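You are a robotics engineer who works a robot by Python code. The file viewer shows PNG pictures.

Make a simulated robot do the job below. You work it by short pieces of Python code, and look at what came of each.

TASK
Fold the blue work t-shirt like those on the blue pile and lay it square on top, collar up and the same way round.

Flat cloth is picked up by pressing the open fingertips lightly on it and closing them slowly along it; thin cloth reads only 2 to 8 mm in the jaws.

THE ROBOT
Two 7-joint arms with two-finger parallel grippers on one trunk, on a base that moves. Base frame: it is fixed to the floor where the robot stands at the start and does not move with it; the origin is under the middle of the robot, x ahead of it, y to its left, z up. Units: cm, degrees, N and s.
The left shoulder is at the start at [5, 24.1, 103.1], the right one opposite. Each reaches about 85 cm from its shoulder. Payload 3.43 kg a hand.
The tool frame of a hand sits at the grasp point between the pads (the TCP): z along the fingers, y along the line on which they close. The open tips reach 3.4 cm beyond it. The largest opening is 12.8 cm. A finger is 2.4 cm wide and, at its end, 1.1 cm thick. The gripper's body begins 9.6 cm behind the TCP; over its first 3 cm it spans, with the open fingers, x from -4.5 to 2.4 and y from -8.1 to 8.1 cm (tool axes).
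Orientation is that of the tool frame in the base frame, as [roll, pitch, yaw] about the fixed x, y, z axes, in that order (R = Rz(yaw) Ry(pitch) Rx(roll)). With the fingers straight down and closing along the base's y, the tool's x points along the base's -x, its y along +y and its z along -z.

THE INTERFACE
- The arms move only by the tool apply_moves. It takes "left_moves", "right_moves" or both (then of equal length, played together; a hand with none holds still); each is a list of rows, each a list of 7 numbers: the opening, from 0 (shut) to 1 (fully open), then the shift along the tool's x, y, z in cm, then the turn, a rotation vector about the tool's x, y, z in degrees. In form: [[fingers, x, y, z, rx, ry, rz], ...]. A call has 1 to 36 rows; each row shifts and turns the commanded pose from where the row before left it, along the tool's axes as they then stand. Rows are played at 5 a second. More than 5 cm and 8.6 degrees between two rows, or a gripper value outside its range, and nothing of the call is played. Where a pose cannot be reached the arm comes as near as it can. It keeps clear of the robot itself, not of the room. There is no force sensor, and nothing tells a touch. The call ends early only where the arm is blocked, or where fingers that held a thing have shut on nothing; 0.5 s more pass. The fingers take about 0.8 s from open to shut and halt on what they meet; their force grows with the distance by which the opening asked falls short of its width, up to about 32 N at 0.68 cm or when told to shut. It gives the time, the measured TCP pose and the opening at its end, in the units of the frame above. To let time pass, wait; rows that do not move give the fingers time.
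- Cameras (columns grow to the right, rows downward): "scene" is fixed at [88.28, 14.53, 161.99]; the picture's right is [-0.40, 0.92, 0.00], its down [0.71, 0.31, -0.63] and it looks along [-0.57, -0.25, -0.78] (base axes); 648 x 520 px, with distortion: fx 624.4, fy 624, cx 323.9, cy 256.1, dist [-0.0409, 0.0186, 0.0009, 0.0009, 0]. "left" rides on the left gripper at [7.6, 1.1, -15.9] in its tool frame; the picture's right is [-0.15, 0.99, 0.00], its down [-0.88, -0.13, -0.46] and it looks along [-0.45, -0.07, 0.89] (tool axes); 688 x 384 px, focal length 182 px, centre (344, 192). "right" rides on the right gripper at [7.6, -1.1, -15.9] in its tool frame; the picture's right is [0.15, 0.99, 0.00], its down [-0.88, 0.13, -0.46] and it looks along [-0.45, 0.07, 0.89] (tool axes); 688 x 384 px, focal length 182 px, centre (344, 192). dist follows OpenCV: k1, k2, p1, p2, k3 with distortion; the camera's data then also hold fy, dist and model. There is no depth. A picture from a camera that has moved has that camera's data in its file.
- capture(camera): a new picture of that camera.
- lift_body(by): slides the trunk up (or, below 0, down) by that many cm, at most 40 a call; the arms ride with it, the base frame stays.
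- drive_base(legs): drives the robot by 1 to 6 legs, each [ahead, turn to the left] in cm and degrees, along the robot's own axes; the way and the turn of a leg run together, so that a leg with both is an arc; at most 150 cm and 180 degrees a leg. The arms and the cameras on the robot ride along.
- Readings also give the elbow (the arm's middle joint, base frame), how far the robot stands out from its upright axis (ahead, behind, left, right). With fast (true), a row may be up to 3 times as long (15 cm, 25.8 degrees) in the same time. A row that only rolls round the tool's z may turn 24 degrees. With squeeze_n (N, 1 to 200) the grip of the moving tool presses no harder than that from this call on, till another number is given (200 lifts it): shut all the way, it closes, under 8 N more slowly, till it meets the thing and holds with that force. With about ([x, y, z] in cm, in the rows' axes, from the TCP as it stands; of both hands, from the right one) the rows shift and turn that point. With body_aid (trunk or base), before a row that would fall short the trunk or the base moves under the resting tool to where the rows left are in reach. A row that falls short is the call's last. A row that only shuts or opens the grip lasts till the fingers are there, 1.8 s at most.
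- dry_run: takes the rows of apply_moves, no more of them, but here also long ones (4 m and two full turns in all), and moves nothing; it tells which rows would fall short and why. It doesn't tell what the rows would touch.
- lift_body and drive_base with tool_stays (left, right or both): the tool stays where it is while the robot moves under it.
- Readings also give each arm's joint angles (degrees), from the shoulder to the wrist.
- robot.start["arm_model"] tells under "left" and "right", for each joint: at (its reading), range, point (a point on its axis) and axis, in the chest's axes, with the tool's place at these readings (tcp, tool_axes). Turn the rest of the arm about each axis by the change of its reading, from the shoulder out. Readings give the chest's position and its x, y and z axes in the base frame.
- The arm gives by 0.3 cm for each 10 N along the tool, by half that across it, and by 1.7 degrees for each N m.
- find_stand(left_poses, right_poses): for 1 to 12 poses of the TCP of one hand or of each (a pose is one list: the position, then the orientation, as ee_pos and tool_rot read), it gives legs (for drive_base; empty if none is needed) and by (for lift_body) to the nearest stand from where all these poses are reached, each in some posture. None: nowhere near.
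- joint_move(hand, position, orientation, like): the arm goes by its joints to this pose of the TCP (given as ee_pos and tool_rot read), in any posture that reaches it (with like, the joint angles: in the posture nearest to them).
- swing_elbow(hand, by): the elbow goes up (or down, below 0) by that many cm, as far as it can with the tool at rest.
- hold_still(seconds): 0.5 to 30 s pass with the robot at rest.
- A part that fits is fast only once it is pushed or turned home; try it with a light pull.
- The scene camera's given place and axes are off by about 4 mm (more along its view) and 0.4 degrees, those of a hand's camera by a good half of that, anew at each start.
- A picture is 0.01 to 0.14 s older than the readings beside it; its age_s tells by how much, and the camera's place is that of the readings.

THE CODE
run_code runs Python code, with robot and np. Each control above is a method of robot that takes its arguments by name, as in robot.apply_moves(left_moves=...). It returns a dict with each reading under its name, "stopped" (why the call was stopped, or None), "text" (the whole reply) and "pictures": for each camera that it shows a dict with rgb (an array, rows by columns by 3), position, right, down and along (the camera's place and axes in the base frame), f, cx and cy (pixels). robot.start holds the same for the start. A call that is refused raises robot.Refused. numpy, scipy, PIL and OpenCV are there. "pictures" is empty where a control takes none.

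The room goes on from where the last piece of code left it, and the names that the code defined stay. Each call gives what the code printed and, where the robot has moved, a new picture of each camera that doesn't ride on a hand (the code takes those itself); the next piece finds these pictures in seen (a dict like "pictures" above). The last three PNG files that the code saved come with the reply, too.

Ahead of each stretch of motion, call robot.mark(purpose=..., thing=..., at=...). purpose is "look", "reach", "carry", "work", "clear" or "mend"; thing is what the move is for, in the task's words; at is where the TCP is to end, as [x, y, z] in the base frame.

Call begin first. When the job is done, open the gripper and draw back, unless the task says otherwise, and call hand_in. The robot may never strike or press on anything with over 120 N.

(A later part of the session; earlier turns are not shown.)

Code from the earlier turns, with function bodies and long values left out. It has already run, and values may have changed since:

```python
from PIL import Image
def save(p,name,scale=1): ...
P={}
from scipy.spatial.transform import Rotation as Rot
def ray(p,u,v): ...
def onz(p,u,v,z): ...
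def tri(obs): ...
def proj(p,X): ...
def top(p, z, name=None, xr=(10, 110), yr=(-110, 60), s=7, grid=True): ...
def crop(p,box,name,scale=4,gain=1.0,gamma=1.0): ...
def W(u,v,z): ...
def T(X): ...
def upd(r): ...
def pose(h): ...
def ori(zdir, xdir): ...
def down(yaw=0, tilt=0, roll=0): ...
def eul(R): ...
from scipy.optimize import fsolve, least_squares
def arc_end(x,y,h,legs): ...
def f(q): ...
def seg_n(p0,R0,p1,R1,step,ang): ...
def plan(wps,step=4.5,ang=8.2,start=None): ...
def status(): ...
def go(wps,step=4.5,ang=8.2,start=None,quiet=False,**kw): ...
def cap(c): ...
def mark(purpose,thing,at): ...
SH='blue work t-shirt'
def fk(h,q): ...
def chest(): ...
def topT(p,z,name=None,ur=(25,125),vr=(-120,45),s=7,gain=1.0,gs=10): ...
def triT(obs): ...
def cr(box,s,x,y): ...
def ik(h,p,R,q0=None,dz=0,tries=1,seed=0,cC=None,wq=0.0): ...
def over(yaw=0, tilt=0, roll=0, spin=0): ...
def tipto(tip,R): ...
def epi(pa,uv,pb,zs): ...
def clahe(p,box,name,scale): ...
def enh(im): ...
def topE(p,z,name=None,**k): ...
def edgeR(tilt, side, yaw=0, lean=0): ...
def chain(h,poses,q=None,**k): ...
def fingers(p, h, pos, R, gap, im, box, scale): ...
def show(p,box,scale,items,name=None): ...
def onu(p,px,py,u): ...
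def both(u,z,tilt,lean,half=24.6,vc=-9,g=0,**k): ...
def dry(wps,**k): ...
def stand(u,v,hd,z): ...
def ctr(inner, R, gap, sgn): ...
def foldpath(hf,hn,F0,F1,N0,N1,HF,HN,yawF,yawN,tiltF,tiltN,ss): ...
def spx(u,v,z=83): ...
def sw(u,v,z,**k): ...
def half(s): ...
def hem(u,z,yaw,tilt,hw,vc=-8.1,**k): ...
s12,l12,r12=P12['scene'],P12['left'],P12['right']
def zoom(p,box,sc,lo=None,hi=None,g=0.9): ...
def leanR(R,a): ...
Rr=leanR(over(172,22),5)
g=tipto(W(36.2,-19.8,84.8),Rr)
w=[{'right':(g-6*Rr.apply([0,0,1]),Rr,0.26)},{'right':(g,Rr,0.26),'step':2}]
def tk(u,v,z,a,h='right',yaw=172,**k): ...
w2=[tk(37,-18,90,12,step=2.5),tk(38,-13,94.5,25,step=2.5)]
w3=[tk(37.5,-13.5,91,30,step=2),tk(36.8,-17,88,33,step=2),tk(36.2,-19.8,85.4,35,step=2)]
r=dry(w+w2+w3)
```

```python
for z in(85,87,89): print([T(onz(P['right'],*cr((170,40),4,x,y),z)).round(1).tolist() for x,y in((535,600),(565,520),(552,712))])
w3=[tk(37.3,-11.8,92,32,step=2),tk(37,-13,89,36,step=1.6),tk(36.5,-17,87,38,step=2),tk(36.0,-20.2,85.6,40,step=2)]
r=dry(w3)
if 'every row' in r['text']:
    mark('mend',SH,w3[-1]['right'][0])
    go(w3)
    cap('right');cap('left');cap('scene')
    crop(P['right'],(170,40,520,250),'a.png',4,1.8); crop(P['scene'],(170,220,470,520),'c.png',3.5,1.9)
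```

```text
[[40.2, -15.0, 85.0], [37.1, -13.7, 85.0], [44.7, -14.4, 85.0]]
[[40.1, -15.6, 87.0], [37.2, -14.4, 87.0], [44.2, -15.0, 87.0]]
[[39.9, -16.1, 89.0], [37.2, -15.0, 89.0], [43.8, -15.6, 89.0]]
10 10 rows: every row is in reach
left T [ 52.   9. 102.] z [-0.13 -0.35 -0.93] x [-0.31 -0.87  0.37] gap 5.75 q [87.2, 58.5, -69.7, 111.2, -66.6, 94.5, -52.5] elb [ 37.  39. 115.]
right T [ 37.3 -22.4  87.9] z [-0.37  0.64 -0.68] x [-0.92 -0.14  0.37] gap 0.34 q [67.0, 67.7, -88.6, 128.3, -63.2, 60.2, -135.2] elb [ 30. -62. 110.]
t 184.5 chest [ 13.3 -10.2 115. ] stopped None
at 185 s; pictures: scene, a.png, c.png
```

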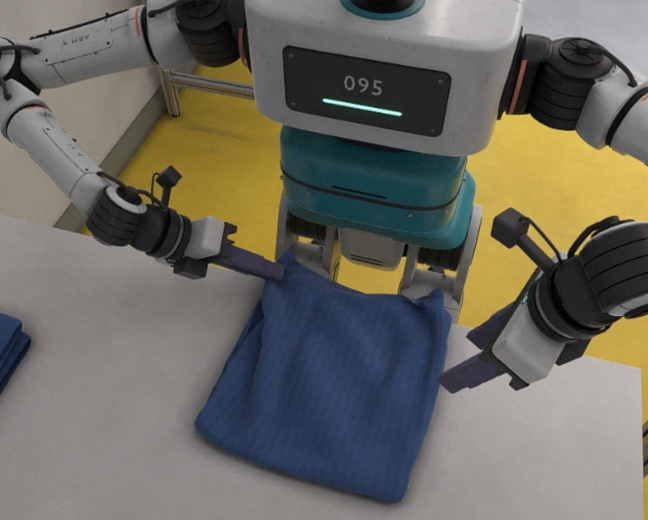

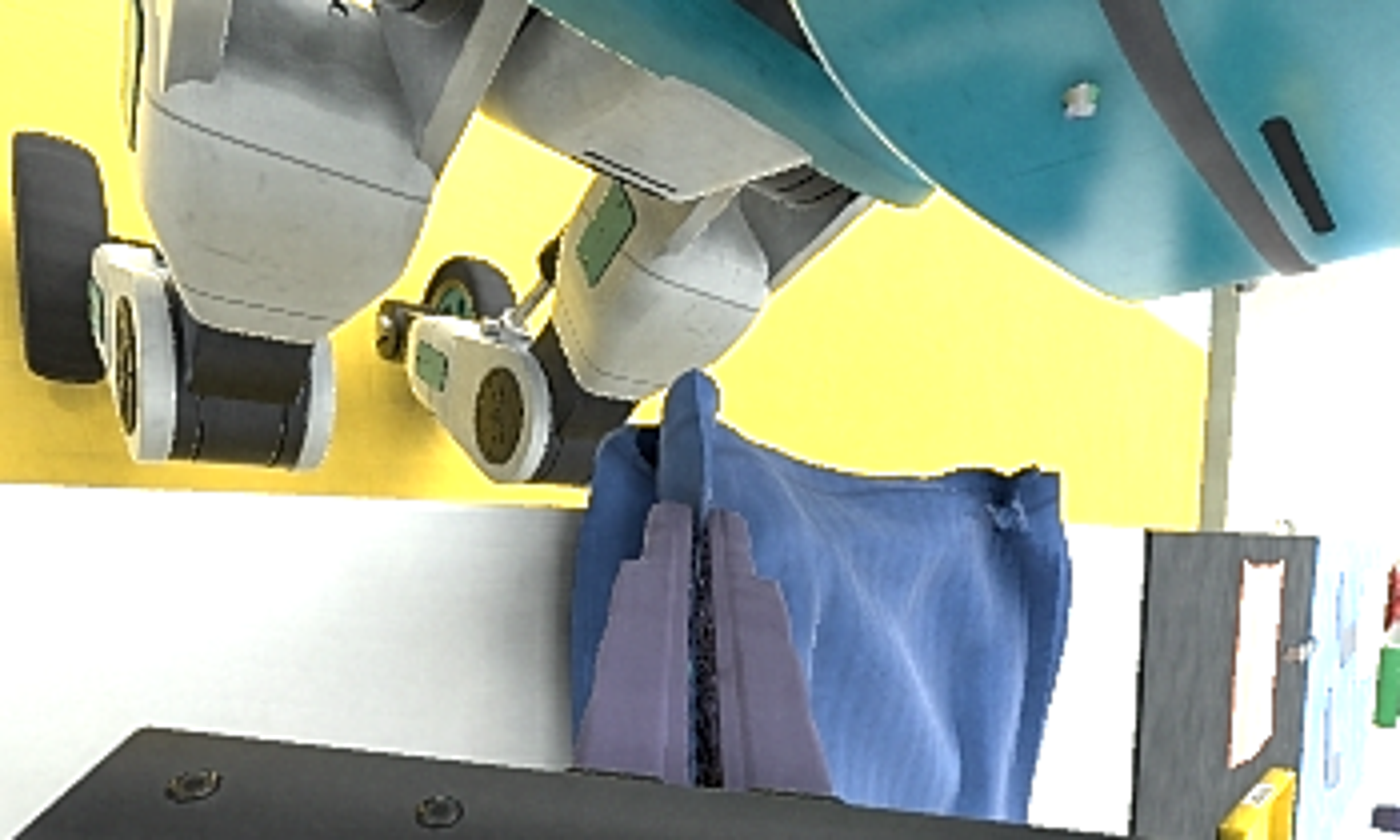

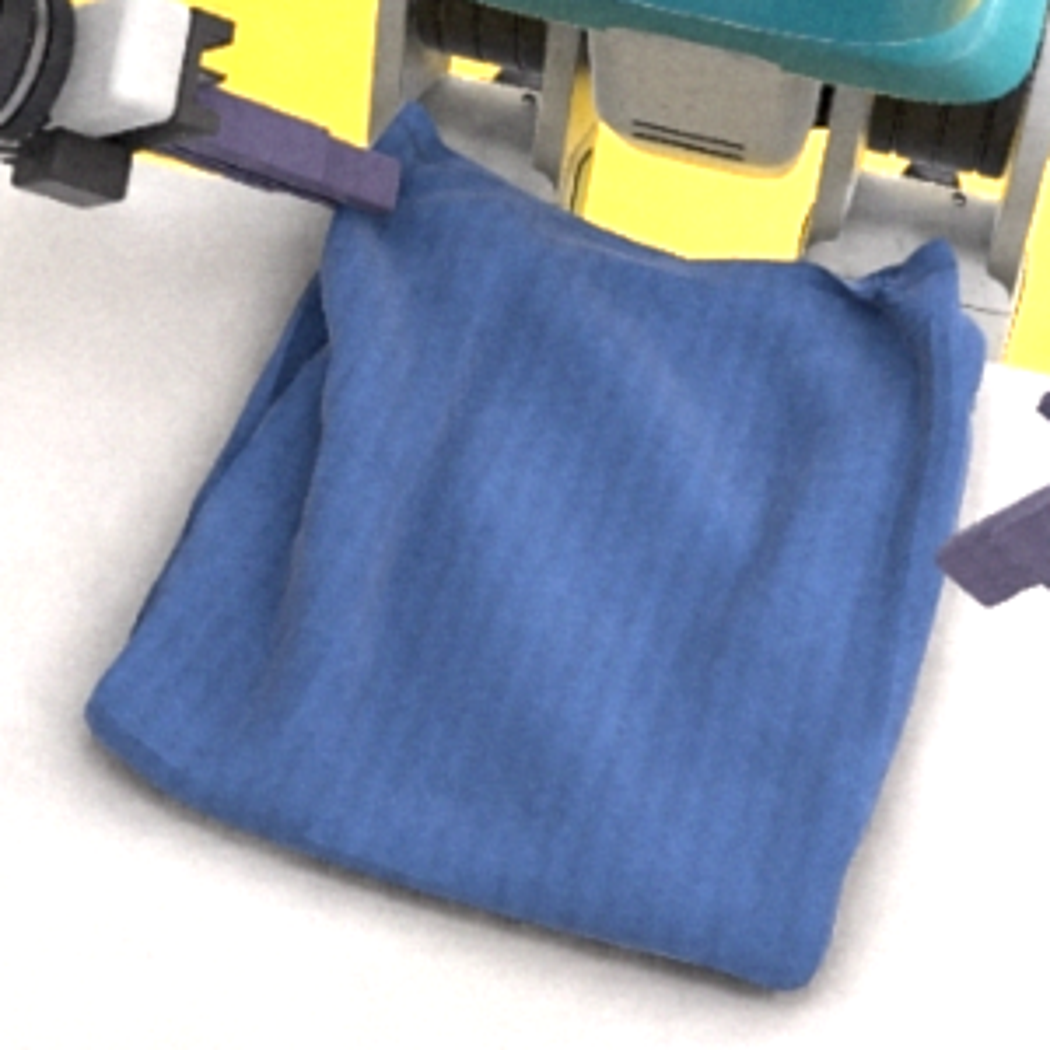

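```python
pR,RR=pose('right')
Rl=leanR(over(-172,22),-5)
g=tipto(W(36.4,3.9,85.7),Rl)
w=[{'right':(None,None,0.18),'left':(W(48,8,100),over(-128,22),0.35),'n':2},
   {'right':(pR-5*RR.apply([0,0,1])+[0,0,1.5],None,0.25),'left':(W(44,6.5,98),over(-146,22),0.3)},
   {'right':(W(46,-33,100),over(125,25),0.4),'left':(g-5*Rl.apply([0,0,1]),Rl,0.27)},
   {'left':(g,Rl,0.27),'step':2}]
k=dict(h='left',yaw=-172)
w2=[tk(37.6,2,90.3,-12,step=2.5,**k),tk(39.3,-3.3,94,-27,step=2.5,**k)]
w3=[tk(38.4,-4.4,91.8,-32,step=2,**k),tk(37.6,-3.2,89,-36,step=1.6,**k),tk(36.8,0.8,87,-38,step=2,**k),tk(36.0,4.0,85.6,-40,step=2,**k)]
r=dry(w+w2+w3)
if 'every row' in r['text']:
    mark('mend',SH,g)
    go(w)
    cap('left'); a=zoom(P['left'],(240,80,450,240),4)
    go([{'left':(None,None,0),'n':4},{'left':(None,None,0),'n':1}])
    cap('left'); b=zoom(P['left'],(240,80,450,240),4)
    Image.fromarray(np.hstack([a,b])).save('a.png')
    cap('right'); crop(P['right'],(170,0,520,200),'b.png',4,1.8)
```

```text
32 32 rows: every row is in reach
left T [37.7  4.4 88.7] z [-0.37 -0.13 -0.92] x [-0.92 -0.09  0.38] gap 3.43 q [70.6, 50.8, -79.3, 130.7, -79.2, 91.0, -93.1] elb [ 39.  36. 108.]
right T [ 45.9 -33.  100. ] z [-0.24  0.35 -0.91] x [-0.52  0.74  0.42] gap 5.13 q [93.3, 68.1, -81.7, 118.1, -59.4, 92.1, -72.6] elb [ 31. -63. 116.]
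t 188.6 chest [ 13.3 -10.2 115.1] stopped None
left T [37.7  4.4 88.8] z [-0.37 -0.13 -0.92] x [-0.92 -0.09  0.38] gap 0.34 q [70.7, 50.8, -79.2, 130.7, -79.1, 91.0, -93.1] elb [ 39.  36. 108.]
right T [ 45.9 -33.  100. ] z [-0.24  0.35 -0.91] x [-0.52  0.74  0.42] gap 5.13 q [93.3, 68.1, -81.7, 118.1, -59.4, 92.1, -72.6] elb [ 31. -63. 116.]
t 195.2 chest [ 13.3 -10.2 115.1] stopped None
at 195 s; pictures: scene, a.png, b.png
```

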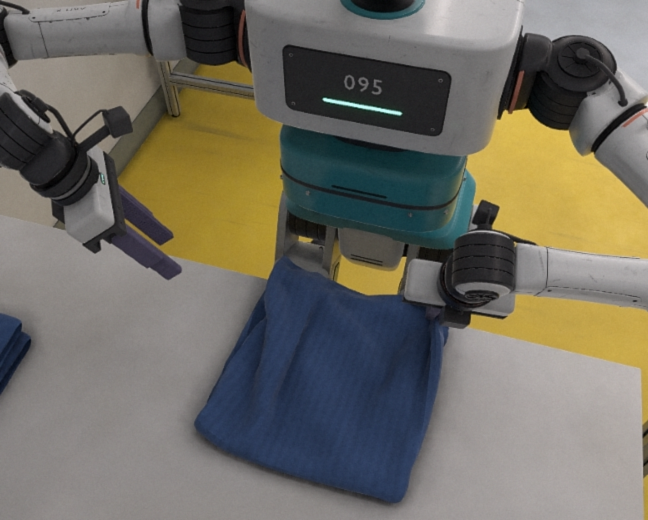

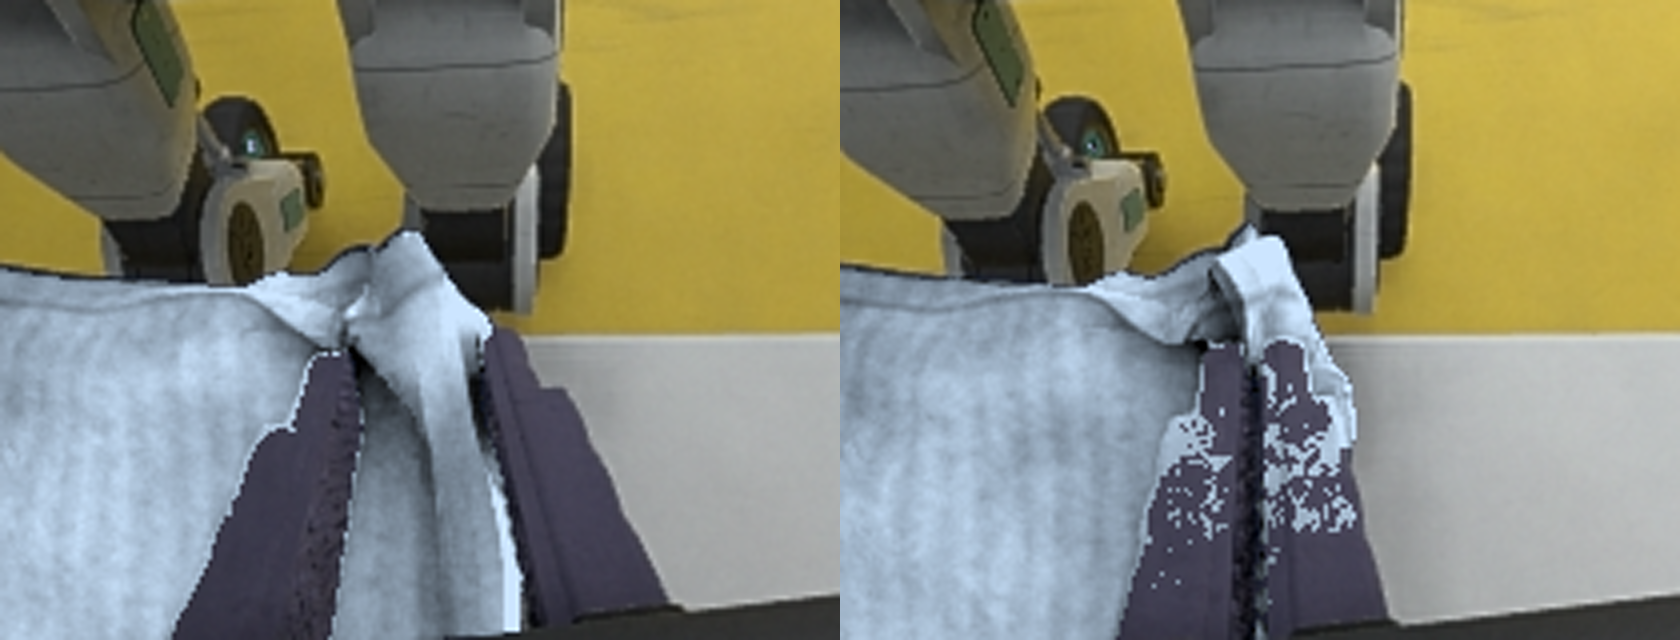

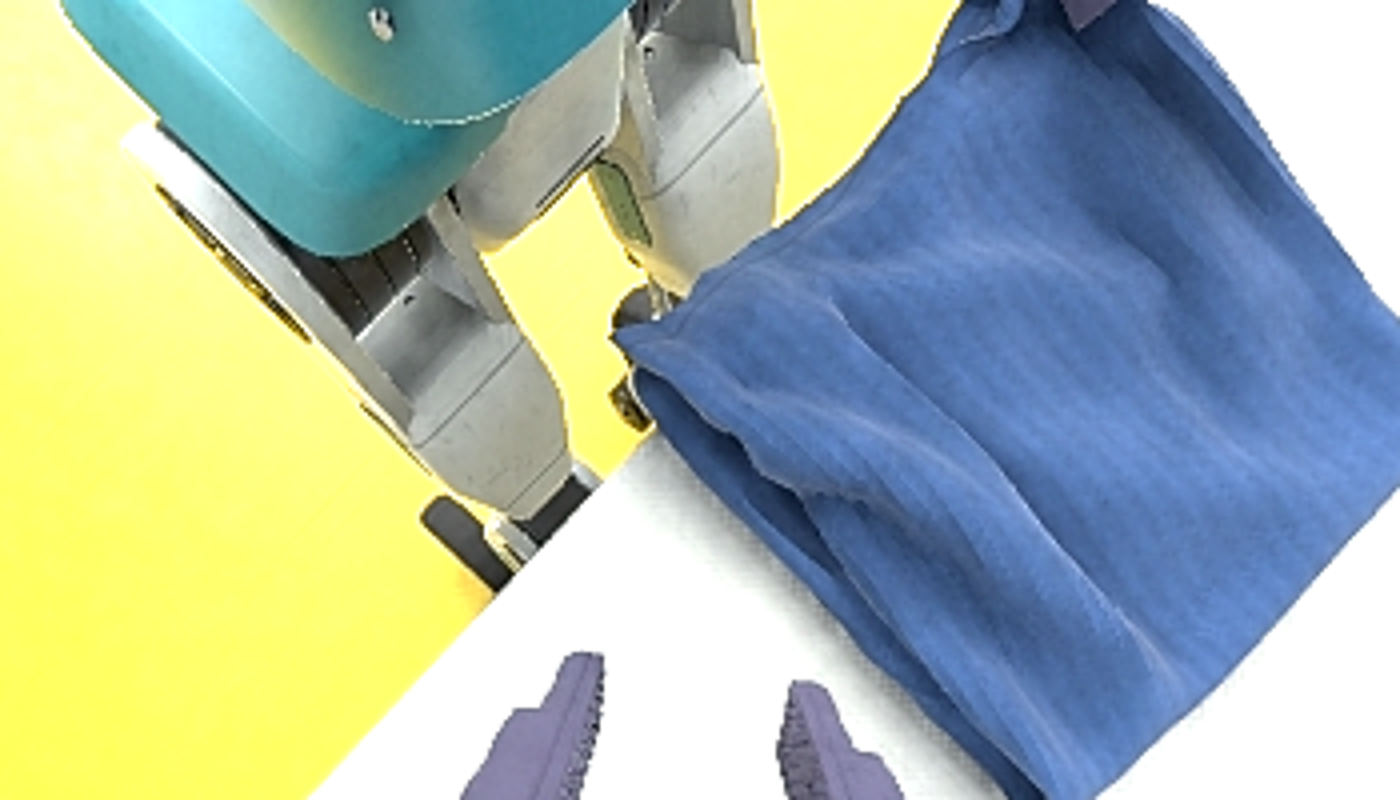

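```python
w2=[tk(37.6,2.3,90,-12,step=2.5,**k),tk(38.8,-2.2,92.8,-27,step=2.5,**k)]
w3=[tk(38.0,-3.0,90.5,-32,step=2,**k),tk(37.3,-1.8,88.3,-36,step=1.6,**k),tk(36.5,1.5,86.6,-38,step=2,**k),tk(35.8,4.3,85.4,-40,step=2,**k)]
mark('mend',SH,w3[-1]['left'][0])
go(w2+w3)
cap('right');cap('left');cap('scene')
crop(P['left'],(170,40,520,250),'a.png',4,1.8); topT(P['scene'],85,'b.png',ur=(25,75),vr=(-35,20),s=20,gain=1.9,gs=5)
```

```text
left T [37.   6.5 87.6] z [-0.37 -0.64 -0.68] x [-0.92  0.14  0.37] gap 0.34 q [46.6, 76.5, -67.8, 127.7, -62.0, 67.3, -142.5] elb [ 26.  43. 109.]
right T [ 45.9 -33.  100. ] z [-0.24  0.35 -0.91] x [-0.52  0.74  0.42] gap 5.13 q [93.3, 68.1, -81.7, 118.1, -59.4, 92.1, -72.6] elb [ 31. -63. 116.]
t 198.1 chest [ 13.3 -10.2 115.1] stopped None
at 198 s; pictures: scene, a.png, b.png
```

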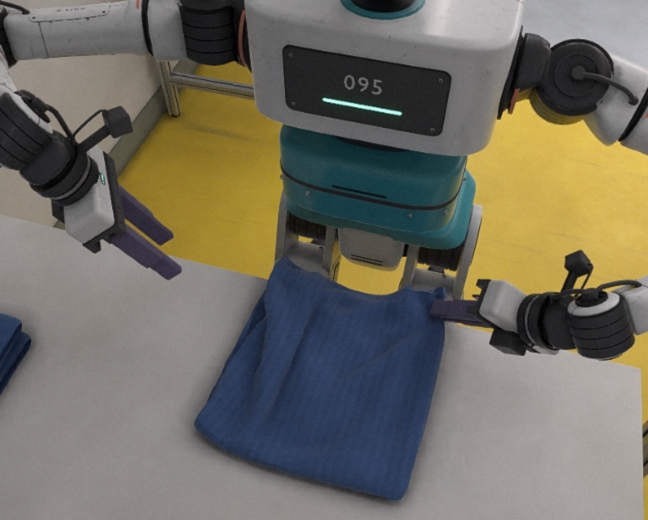

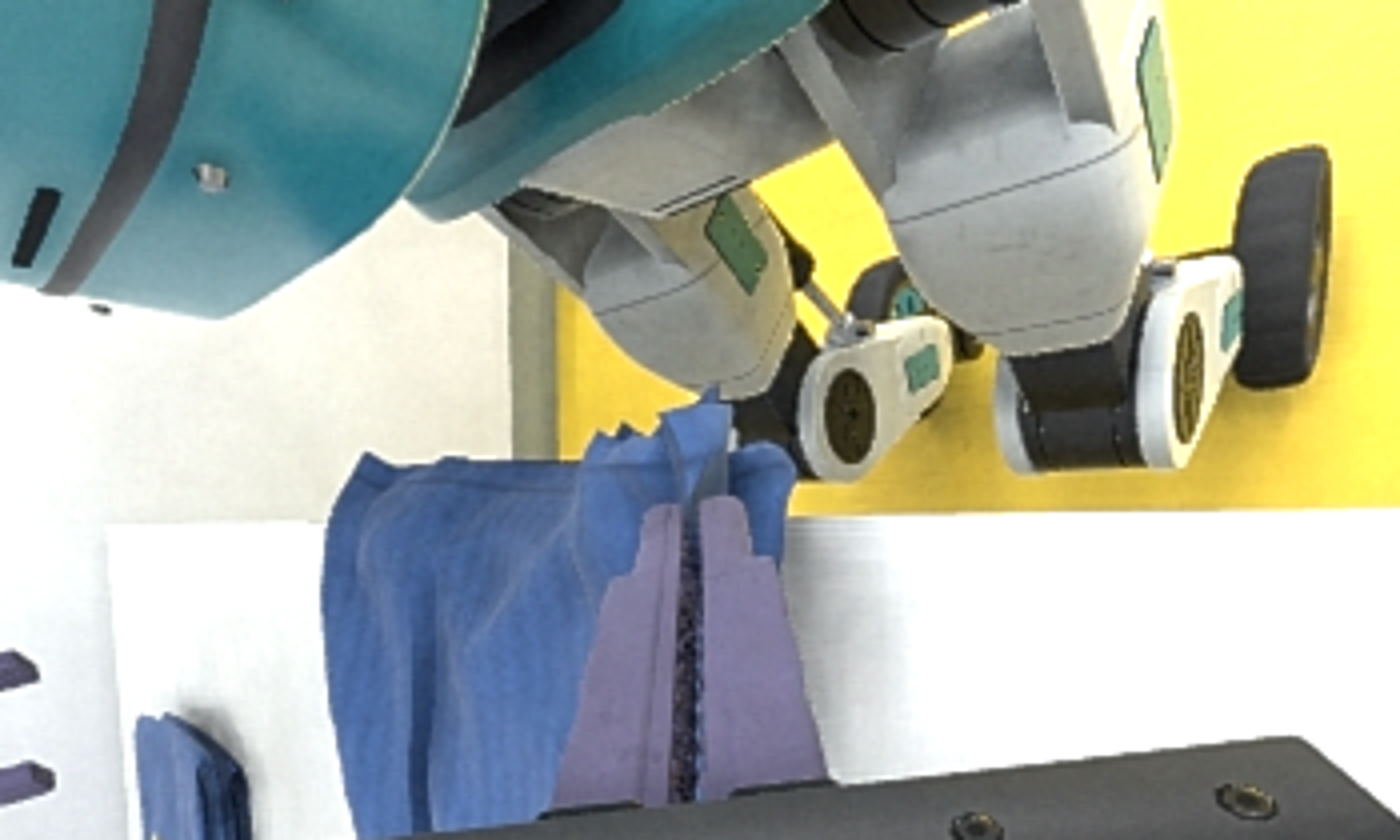

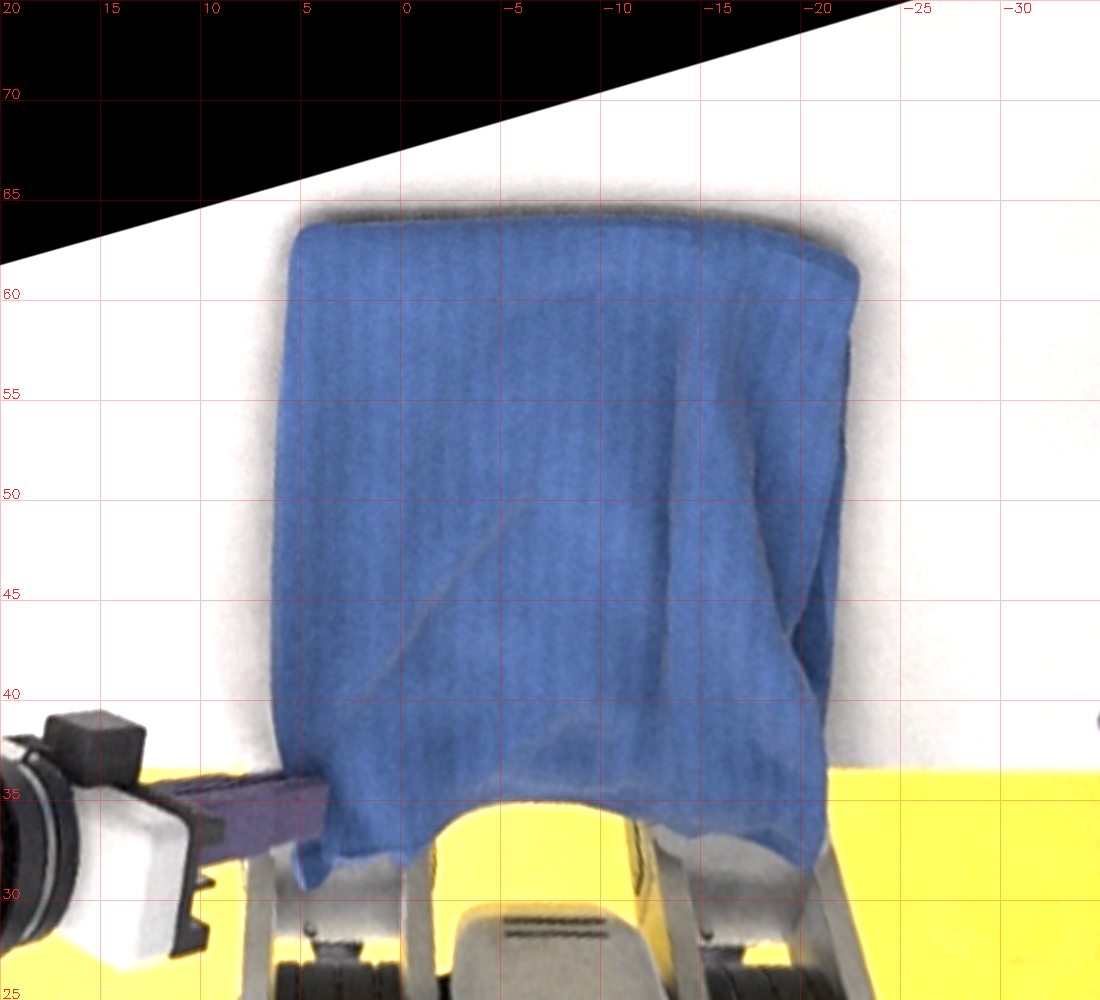

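```python
pL,RL=pose('left')
w=[{'left':(pL+W(0,-1.1,0.2),None,0),'n':2},{'left':(None,None,0.18),'n':2},
   {'left':(pL+W(0,-1.1,2)-5*RL.apply([0,0,1]),None,0.25)},
   {'left':(W(52,10,100),edgeR(15,-1,0,-22),0.5),'right':(W(52,-27,100),edgeR(15,1,0,22),0.5)}]
r=dry(w)
cC=stand(-14,-10.2,0,115)
RL=edgeR(75,-1,0,-20); RR=edgeR(75,1,0,20)
chain('left',[w[-1]['left'][:2]]); chain('right',[w[-1]['right'][:2]])
chain('left',[(tipto(W(27,3,84),RL),RL),(tipto(W(37,2.5,84),RL),RL)],q=[70,70,-80,120,-90,60,-50],cC=cC)
chain('right',[(tipto(W(27,-19,84),RR),RR),(tipto(W(37,-18.5,84),RR),RR)],q=[80,70,-90,120,-90,60,-50],cC=cC)
if 'every row' in r['text']:
    mark('clear',SH,w[-1]['left'][0])
    go(w)
    cap('right');cap('left');cap('scene');P13=dict(P)
    topT(P['scene'],85,'b.png',ur=(25,75),vr=(-35,20),s=20,gain=1.9,gs=5)
```

```text
17 17 rows: every row is in reach
   left [ 52.  10. 100.] (0.0, 13.0, [75.0, 72.0, -60.0, 131.0, -84.0, 78.0, -34.0], [30.0, 43.0, 113.0])
   right [ 52. -27. 100.] (0.0, 13.0, [93.0, 66.0, -80.0, 131.0, -84.0, 72.0, -27.0], [32.0, -62.0, 116.0])
   left [24.  4. 85.] (0.0, 9.0, [-39.0, 9.0, -8.0, 135.0, -155.0, 21.0, -109.0], [-27.0, 19.0, 90.0])
   left [34.  4. 85.] (0.0, 11.0, [-18.0, 3.0, -6.0, 123.0, -153.0, 32.0, -111.0], [-17.0, 15.0, 85.0])
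   right [ 24. -20.  85.] (0.01, 1.0, [-39.0, 1.0, -15.0, 134.0, -163.0, 22.0, -111.0], [-27.0, -34.0, 90.0])
   right [ 34. -20.  85.] (0.0, 3.0, [-18.0, -5.0, -10.0, 122.0, -161.0, 32.0, -112.0], [-17.0, -31.0, 85.0])
left T [ 52.1  10.  100.1] z [ 0.24 -0.38 -0.89] x [-0.1  -0.93  0.36] gap 6.36 q [73.2, 72.0, -57.8, 131.1, -84.1, 78.8, -33.6] elb [ 30.  43. 113.]
right T [ 52.  -27.   99.9] z [ 0.24  0.37 -0.9 ] x [-0.09  0.93  0.36] gap 6.26 q [97.4, 65.7, -85.2, 130.7, -83.6, 70.7, -27.3] elb [ 32. -62. 117.]
t 202.8 chest [ 13.3 -10.2 115.2] stopped None
at 203 s; pictures: scene, b.png
```

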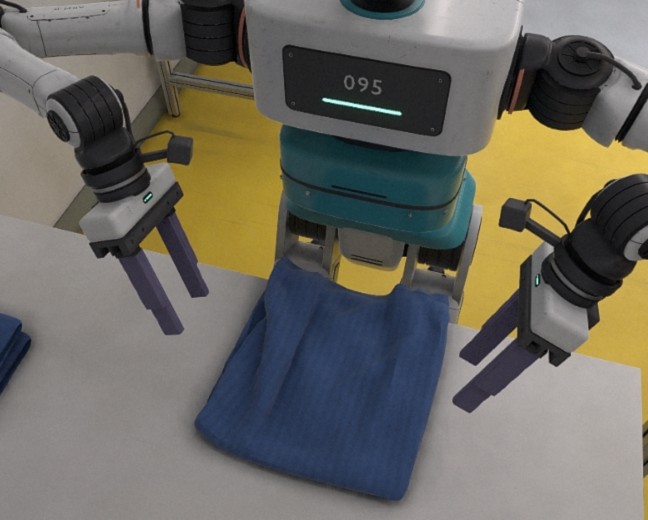

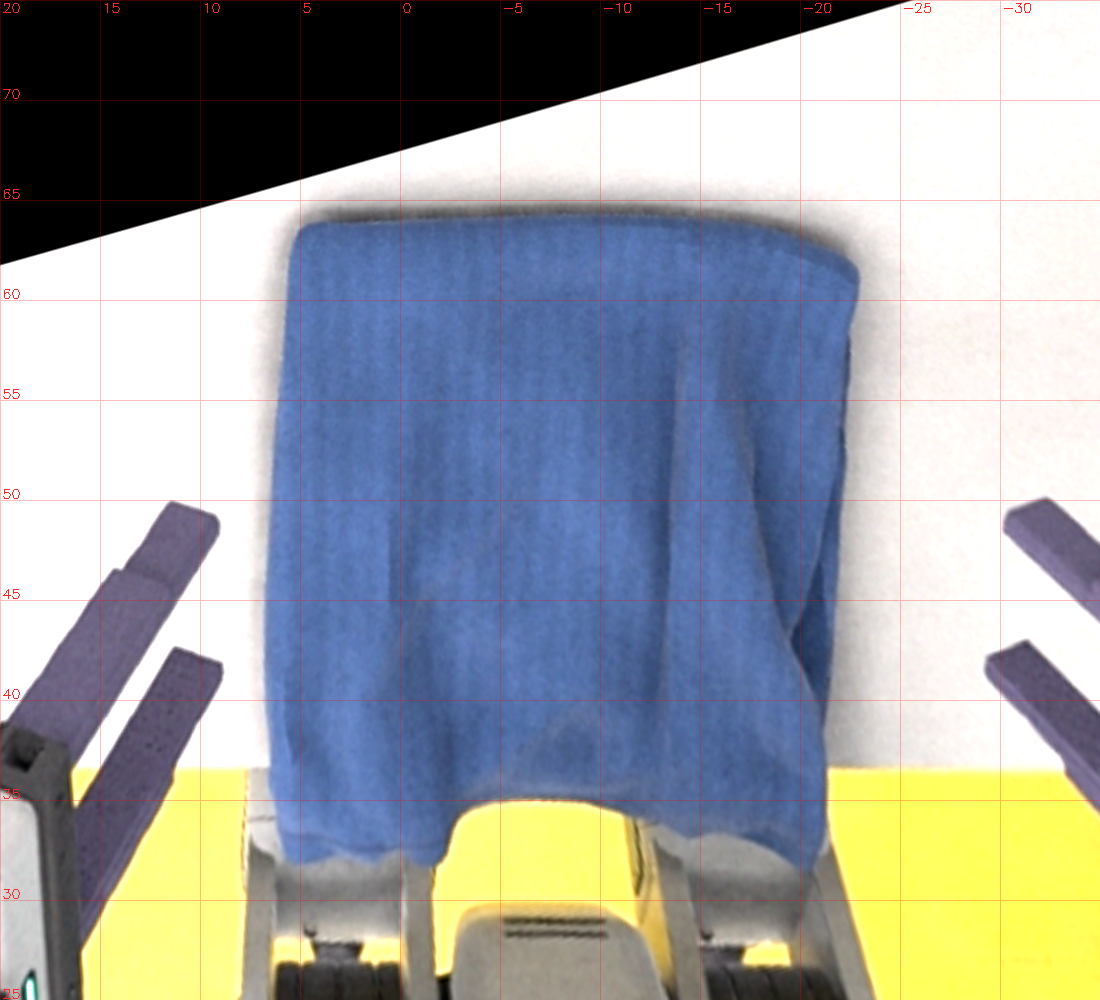

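```python
def grab(u,z,tilt,lean=20,hw=10.5,vc=-8.0,g=0,sk=0.37,**k):
    Rl=edgeR(tilt,-1,0,-lean); Rr=edgeR(tilt,1,0,lean)
    return dict(left=(tipto(W(u+sk,vc+hw,z),Rl),Rl,g),right=(tipto(W(u-sk,vc-hw,z),Rr),Rr,g),**k)
for ua,zt in((-16,115),(-22,115),(-16,105),(-22,107)):
    cC=stand(ua,-10.2,0,zt); print(ua,zt)
    for h in('left','right'):
        q=[60,60,-85,125,-100,50,-50]
        for x in(grab(29,84,70),grab(37,86,70),grab(45,120,35)):
            o=ik(h,*x[h][:2],q0=q,wq=0.01,cC=cC)[0]; q=o[2]; print('  ',h,o)
```

```text
-16 115
   left (0.09, 0.0, [-27.0, 10.0, -10.0, 133.0, -164.0, 34.0, -94.0], [-23.0, 19.0, 87.0])
   left (0.01, 2.0, [-9.0, 9.0, -9.0, 125.0, -162.0, 43.0, -93.0], [-14.0, 18.0, 84.0])
   left (0.05, 0.0, [85.0, 13.0, -20.0, 81.0, -131.0, 115.0, -59.0], [19.0, 20.0, 114.0])
   right (0.12, 0.0, [-30.0, -6.0, -12.0, 133.0, -164.0, 36.0, -111.0], [-25.0, -31.0, 87.0])
   right (0.02, 0.0, [-13.0, -13.0, -6.0, 124.0, -164.0, 47.0, -113.0], [-16.0, -27.0, 85.0])
   right (0.06, 0.0, [85.0, 8.0, -22.0, 81.0, -134.0, 115.0, -55.0], [20.0, -38.0, 114.0])
-22 115
   left (0.11, 0.0, [-14.0, 12.0, -11.0, 125.0, -164.0, 37.0, -89.0], [-22.0, 20.0, 85.0])
   left (0.01, 3.0, [2.0, 11.0, -12.0, 114.0, -161.0, 42.0, -89.0], [-14.0, 19.0, 85.0])
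   left (0.05, 5.0, [88.0, 3.0, -10.0, 62.0, -148.0, 110.0, -74.0], [14.0, 15.0, 116.0])
   right (0.16, 0.0, [-17.0, -7.0, -9.0, 125.0, -164.0, 41.0, -109.0], [-24.0, -30.0, 85.0])
   right (0.03, 0.0, [-1.0, -12.0, -5.0, 114.0, -164.0, 47.0, -111.0], [-16.0, -28.0, 85.0])
   right (0.05, 0.0, [87.0, -8.0, 0.0, 63.0, -164.0, 113.0, -77.0], [14.0, -30.0, 116.0])
-16 105
   left (1.86, 0.0, [-16.0, 9.0, -8.0, 144.0, -164.0, 55.0, -90.0], [-18.0, 18.0, 75.0])
   left (0.01, 0.0, [2.0, 7.0, -8.0, 136.0, -164.0, 65.0, -87.0], [-8.0, 17.0, 74.0])
   left (0.07, 0.0, [104.0, 9.0, -22.0, 59.0, -130.0, 115.0, -63.0], [18.0, 18.0, 114.0])
   right (1.81, 0.0, [-24.0, -23.0, -8.0, 144.0, -164.0, 58.0, -122.0], [-21.0, -22.0, 78.0])
   right (1.95, 0.0, [-3.0, -23.0, -1.0, 135.0, -164.0, 68.0, -118.0], [-11.0, -22.0, 76.0])
   right (0.07, 0.0, [104.0, 4.0, -22.0, 60.0, -132.0, 115.0, -59.0], [19.0, -36.0, 114.0])
-22 107
   left (0.22, 0.0, [-7.0, 11.0, -10.0, 135.0, -164.0, 55.0, -86.0], [-19.0, 19.0, 76.0])
   left (0.01, 2.0, [10.0, 10.0, -10.0, 122.0, -162.0, 58.0, -86.0], [-10.0, 19.0, 77.0])
   left (0.09, 7.0, [105.0, 1.0, -8.0, 41.0, -151.0, 108.0, -78.0], [12.0, 14.0, 117.0])
   right (0.89, 0.0, [-13.0, -23.0, -3.0, 135.0, -164.0, 60.0, -121.0], [-21.0, -22.0, 79.0])
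   right (1.41, 0.0, [6.0, -13.0, -3.0, 122.0, -164.0, 62.0, -108.0], [-12.0, -27.0, 77.0])
   right (0.09, 1.0, [104.0, -7.0, 1.0, 43.0, -163.0, 109.0, -77.0], [12.0, -30.0, 117.0])
at 203 s; pictures: none, as the robot has not moved
```

```python
def ike(h,p,R,q0,sw,cC=None):
    # swivel: 0 = elbow straight down, 90 = out to the side
    c,C=cC if cC else chest(); pl_=C.T@(np.array(p)-c); Rl=C.T@R.as_matrix()
    sg=1 if h=='left' else -1; sh=np.array([5,24.11*sg,0]); wr=pl_-23.6*Rl[:,2]
    a=(wr-sh)/np.linalg.norm(wr-sh); o=np.array([0,sg,0.]); o-=a*(o@a); o/=np.linalg.norm(o); d=np.cross(a,o)*-sg
    e=np.cos(np.radians(sw))*d+np.sin(np.radians(sw))*o
    def res(q):
        P_,R_,pts=fk(h,q); v=pts[3]-sh; v-=a*(v@a); v/=np.linalg.norm(v)+1e-9
        return np.concatenate([P_-pl_,np.degrees(Rot.from_matrix(R_.T@Rl).as_rotvec())*0.5,10*(v-e)])
    s=least_squares(res,np.array(q0,float),max_nfev=100)
    return round(float(np.linalg.norm(s.fun)),1),s.x.round(0).tolist(),T(c+C@fk(h,s.x)[2][3]).round(0).tolist()
for ua,zt in((-16,115),(-22,115)):
    cC=stand(ua,-10.2,0,zt); print(ua,zt)
    for sw_ in(70,100):
        q=[60,60,-85,125,-100,50,-50]
        for x in(grab(36,97,20),grab(32,90,45),grab(29,84,65),grab(37,84,65),grab(41,102,55),grab(45,120,35)):
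            o=ike('left',*x['left'][:2],q,sw_,cC); q=o[1]; print('  ',sw_,o)
```

```text
-16 115
   70 (0.0, [76.0, 45.0, -61.0, 108.0, -100.0, 83.0, -35.0], [12.0, 35.0, 110.0])
   70 (0.0, [41.0, 55.0, -53.0, 136.0, -145.0, 68.0, -26.0], [2.0, 39.0, 102.0])
   70 (0.0, [7.0, 55.0, -53.0, 136.0, -201.0, 48.0, -14.0], [-7.0, 38.0, 96.0])
   70 (0.0, [23.0, 51.0, -57.0, 123.0, -189.0, 44.0, -17.0], [-2.0, 37.0, 96.0])
   70 (0.0, [64.0, 52.0, -57.0, 125.0, -136.0, 66.0, -31.0], [8.0, 37.0, 107.0])
   70 (0.0, [106.0, 34.0, -66.0, 80.0, -93.0, 87.0, -48.0], [14.0, 30.0, 123.0])
   100 (0.0, [111.0, 48.0, -105.0, 108.0, -83.0, 59.0, -35.0], [10.0, 36.0, 122.0])
   100 (0.0, [93.0, 60.0, -110.0, 136.0, -149.0, 52.0, 1.0], [6.0, 40.0, 115.0])
   100 (0.0, [59.0, 60.0, -110.0, 136.0, -210.0, 61.0, 17.0], [3.0, 40.0, 105.0])
   100 (0.0, [67.0, 55.0, -108.0, 123.0, -200.0, 51.0, 18.0], [7.0, 38.0, 107.0])
   100 (0.0, [108.0, 56.0, -108.0, 125.0, -135.0, 47.0, -8.0], [7.0, 38.0, 120.0])
   100 (0.0, [130.0, 36.0, -102.0, 80.0, -69.0, 68.0, -51.0], [9.0, 31.0, 131.0])
-22 115
   70 (0.0, [79.0, 39.0, -64.0, 92.0, -99.0, 81.0, -44.0], [8.0, 32.0, 111.0])
   70 (0.0, [49.0, 51.0, -57.0, 124.0, -140.0, 63.0, -32.0], [-1.0, 37.0, 102.0])
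   70 (0.0, [20.0, 52.0, -56.0, 127.0, -192.0, 45.0, -16.0], [-9.0, 37.0, 96.0])
   70 (0.0, [33.0, 47.0, -60.0, 112.0, -182.0, 39.0, -20.0], [-4.0, 35.0, 97.0])
   70 (0.0, [68.0, 47.0, -60.0, 111.0, -133.0, 61.0, -37.0], [4.0, 35.0, 108.0])
   70 (0.0, [107.0, 26.0, -68.0, 62.0, -94.0, 84.0, -58.0], [10.0, 26.0, 124.0])
   100 (0.0, [107.0, 42.0, -103.0, 92.0, -79.0, 60.0, -44.0], [7.0, 33.0, 122.0])
   100 (0.0, [93.0, 55.0, -108.0, 124.0, -142.0, 46.0, -6.0], [2.0, 38.0, 115.0])
   100 (0.0, [65.0, 56.0, -108.0, 127.0, -202.0, 53.0, 18.0], [-0.0, 39.0, 106.0])
   100 (0.0, [70.0, 50.0, -106.0, 112.0, -195.0, 43.0, 18.0], [3.0, 37.0, 107.0])
   100 (0.0, [105.0, 50.0, -106.0, 111.0, -130.0, 42.0, -16.0], [4.0, 36.0, 120.0])
   100 (0.0, [124.0, 28.0, -101.0, 62.0, -67.0, 69.0, -61.0], [7.0, 27.0, 131.0])
at 203 s; pictures: none, as the robot has not moved
```

```python
def grab(u,z,tilt,lean=10,hw=10.5,vc=-8.0,g=0,sk=0.37,**k):
    Rl=edgeR(tilt,1,0,-lean); Rr=edgeR(tilt,-1,0,lean)
    return dict(left=(tipto(W(u+sk,vc+hw,z),Rl),Rl,g),right=(tipto(W(u-sk,vc-hw,z),Rr),Rr,g),**k)
cC=stand(-18,-10.2,0,115); cP=stand(18.5,-66,0,115)
for sw_ in(55,85):
    q=[30,50,-60,120,-10,-45,-15]
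    for x,c_ in((grab(26,87,72),cC),(grab(33,80,72),cC),(grab(37,84,72),cC),(grab(42,102,60),cC),(grab(45,121,45),cC),(grab(56,118,25,vc=-66),cP),(grab(70,102,10,vc=-66),cP),(grab(82.5,89,3,vc=-66),cP)):
        o=ike('left',*x['left'][:2],q,sw_,c_); q=o[1]; print('  ',sw_,o)
```

```text
55 (0.0, [-7.0, 39.0, -45.0, 139.0, -37.0, -57.0, -27.0], [-15.0, 32.0, 90.0])
   55 (0.0, [2.0, 35.0, -46.0, 118.0, -38.0, -46.0, -18.0], [-11.0, 31.0, 89.0])
   55 (0.0, [11.0, 35.0, -46.0, 119.0, -26.0, -50.0, -25.0], [-7.0, 31.0, 90.0])
   55 (0.0, [53.0, 36.0, -46.0, 122.0, 24.0, -82.0, -37.0], [8.0, 31.0, 100.0])
   55 (0.0, [97.0, 26.0, -51.0, 86.0, 61.0, -97.0, -45.0], [15.0, 26.0, 119.0])
   55 (0.0, [107.0, 32.0, -49.0, 116.0, 102.0, -116.0, -4.0], [49.0, -27.0, 124.0])
   55 (0.0, [80.0, 26.0, -51.0, 92.0, 77.0, -111.0, -32.0], [52.0, -30.0, 111.0])
   55 (0.0, [79.0, 8.0, -55.0, 40.0, 65.0, -95.0, -63.0], [54.0, -39.0, 110.0])
   85 (0.0, [28.0, 52.0, -82.0, 139.0, -38.0, -75.0, -2.0], [-3.0, 37.0, 97.0])
   85 (0.0, [32.0, 46.0, -83.0, 118.0, -38.0, -62.0, 7.0], [-1.0, 35.0, 96.0])
   85 (0.0, [42.0, 46.0, -83.0, 119.0, -27.0, -62.0, 4.0], [2.0, 35.0, 98.0])
   85 (0.0, [84.0, 48.0, -83.0, 122.0, 32.0, -69.0, -13.0], [9.0, 35.0, 113.0])
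   85 (0.0, [118.0, 34.0, -84.0, 86.0, 82.0, -78.0, -39.0], [11.0, 30.0, 128.0])
   85 (0.0, [136.0, 42.0, -83.0, 116.0, 115.0, -91.0, -13.0], [40.0, -23.0, 133.0])
   85 (0.0, [103.0, 34.0, -84.0, 92.0, 98.0, -89.0, -31.0], [50.0, -26.0, 121.0])
   85 (0.0, [89.0, 11.0, -85.0, 40.0, 93.0, -85.0, -61.0], [54.0, -38.0, 115.0])
at 203 s; pictures: none, as the robot has not moved
```

```python
mark('reach',SH,W(34,-19,85))
upd(robot.drive_base(legs=[[-31,0]])); status()
x=grab(25,99,58,hw=14)
for h in('left','right'):
    o=ike(h,*x[h][:2],[60,48,-83,130,0,-70,-5],80); print(h,o)
    r=upd(robot.joint_move(hand=h,position=x[h][0].tolist(),orientation=eul(x[h][1]),like=o[1]))
status()
x=grab(25,86,70,g=0.52)
r=dry([x])
if 'every row' in r['text']:
    go([x])
    cap('left');cap('right');P14=dict(P)
    crop(P['left'],(150,0,540,260),'a.png',3.5,1.7); crop(P['right'],(150,0,540,260),'b.png',3.5,1.7)
```

```text
left T [ 21.1  10.3 100. ] z [ 0.24 -0.38 -0.89] x [-0.1  -0.93  0.37] gap 6.36 q [73.1, 72.1, -57.8, 131.1, -84.1, 78.7, -33.9] elb [ -1.  43. 113.]
right T [ 21.1 -26.7  99.9] z [ 0.24  0.37 -0.9 ] x [-0.09  0.93  0.36] gap 6.26 q [97.4, 65.8, -85.2, 130.7, -83.6, 70.7, -27.4] elb [  1. -62. 117.]
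t 205.0 chest [-17.7  -9.9 115.2] stopped None
left (0.0, [62.0, 61.0, -69.0, 158.0, 23.0, -89.0, -7.0], [3.0, 40.0, 108.0])
Traceback (most recent call last):
  File "code76", line 6, in <module>
    r=upd(robot.joint_move(hand=h,position=x[h][0].tolist(),orientation=eul(x[h][1]),like=o[1]))
          ~~~~~~~~~~~~~~~~^^^^^^^^^^^^^^^^^^^^^^^^^^^^^^^^^^^^^^^^^^^^^^^^^^^^^^^^^^^^^^^^^^^^^
Refused: it found no way there; nothing moved
at 205 s; pictures: scene
```

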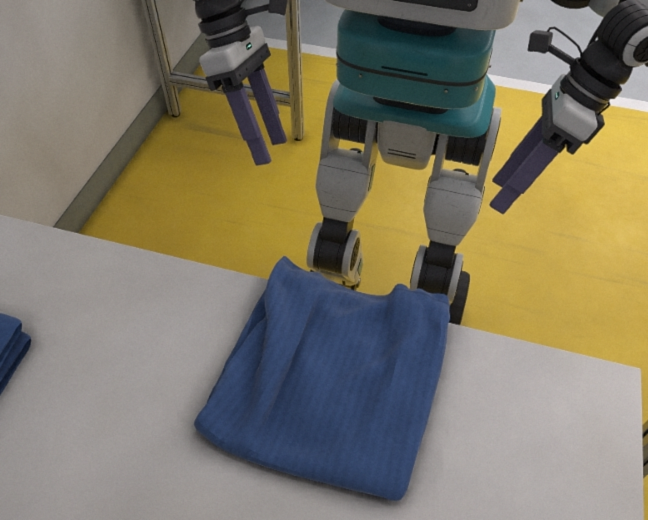

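```python
mark('reach',SH,W(34,-19,85))
upd(robot.drive_base(legs=[[-7,0]]))
x=grab(31,98,58,hw=13)
for h in('left','right'):
    o=ike(h,*x[h][:2],[60,48,-83,130,0,-70,-5],80); print(h,o)
    try: r=upd(robot.joint_move(hand=h,position=x[h][0].tolist(),orientation=eul(x[h][1]),like=o[1]))
    except robot.Refused as e: print(e); break
status()
```

```text
left (0.0, [69.0, 54.0, -73.0, 131.0, 27.0, -72.0, -15.0], [-1.0, 38.0, 108.0])
right (0.0, [71.0, 45.0, -76.0, 129.0, 25.0, -77.0, -12.0], [2.0, -55.0, 108.0])
left T [28.5  5.6 99.8] z [ 0.83 -0.17 -0.52] x [ 0.14  0.98 -0.09] gap 6.36 q [66.7, 53.2, -71.0, 130.6, 26.7, -72.6, -16.2] elb [ -1.  38. 108.]
right T [ 27.8 -21.6  99.7] z [ 0.84  0.17 -0.52] x [ 0.15 -0.98 -0.09] gap 6.26 q [70.5, 45.2, -75.7, 129.5, 24.7, -77.5, -12.6] elb [  2. -55. 108.]
t 214.1 chest [-25.   -9.8 115.2] stopped None
at 214 s; pictures: scene
```

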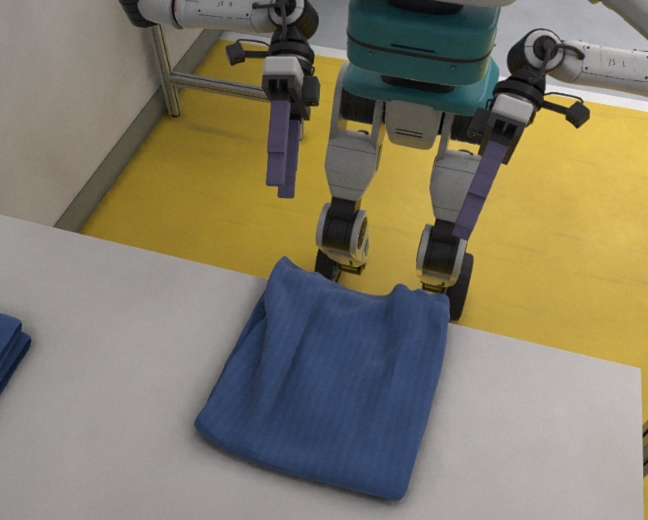

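```python
status()
for c in ('scene','left','right'): cap(c)
save(P['scene'],'s.png') if False else None
from PIL import Image
Image.fromarray(P['scene']['rgb']).resize((1296,1040),Image.LANCZOS).save('s.png')
Image.fromarray(P['left']['rgb']).resize((1376,768),Image.LANCZOS).save('l.png')
Image.fromarray(P['right']['rgb']).resize((1376,768),Image.LANCZOS).save('r.png')
```

```text
left T [28.5  5.6 99.8] z [ 0.83 -0.17 -0.52] x [ 0.14  0.98 -0.09] gap 6.36 q [66.7, 53.2, -71.0, 130.6, 26.7, -72.6, -16.2] elb [ -1.  38. 108.]
right T [ 27.8 -21.6  99.7] z [ 0.84  0.17 -0.52] x [ 0.15 -0.98 -0.09] gap 6.26 q [70.5, 45.2, -75.7, 129.5, 24.7, -77.5, -12.6] elb [  2. -55. 108.]
t 214.1 chest [-25.   -9.8 115.2] stopped None
at 214 s; pictures: s.png, l.png, r.png
```

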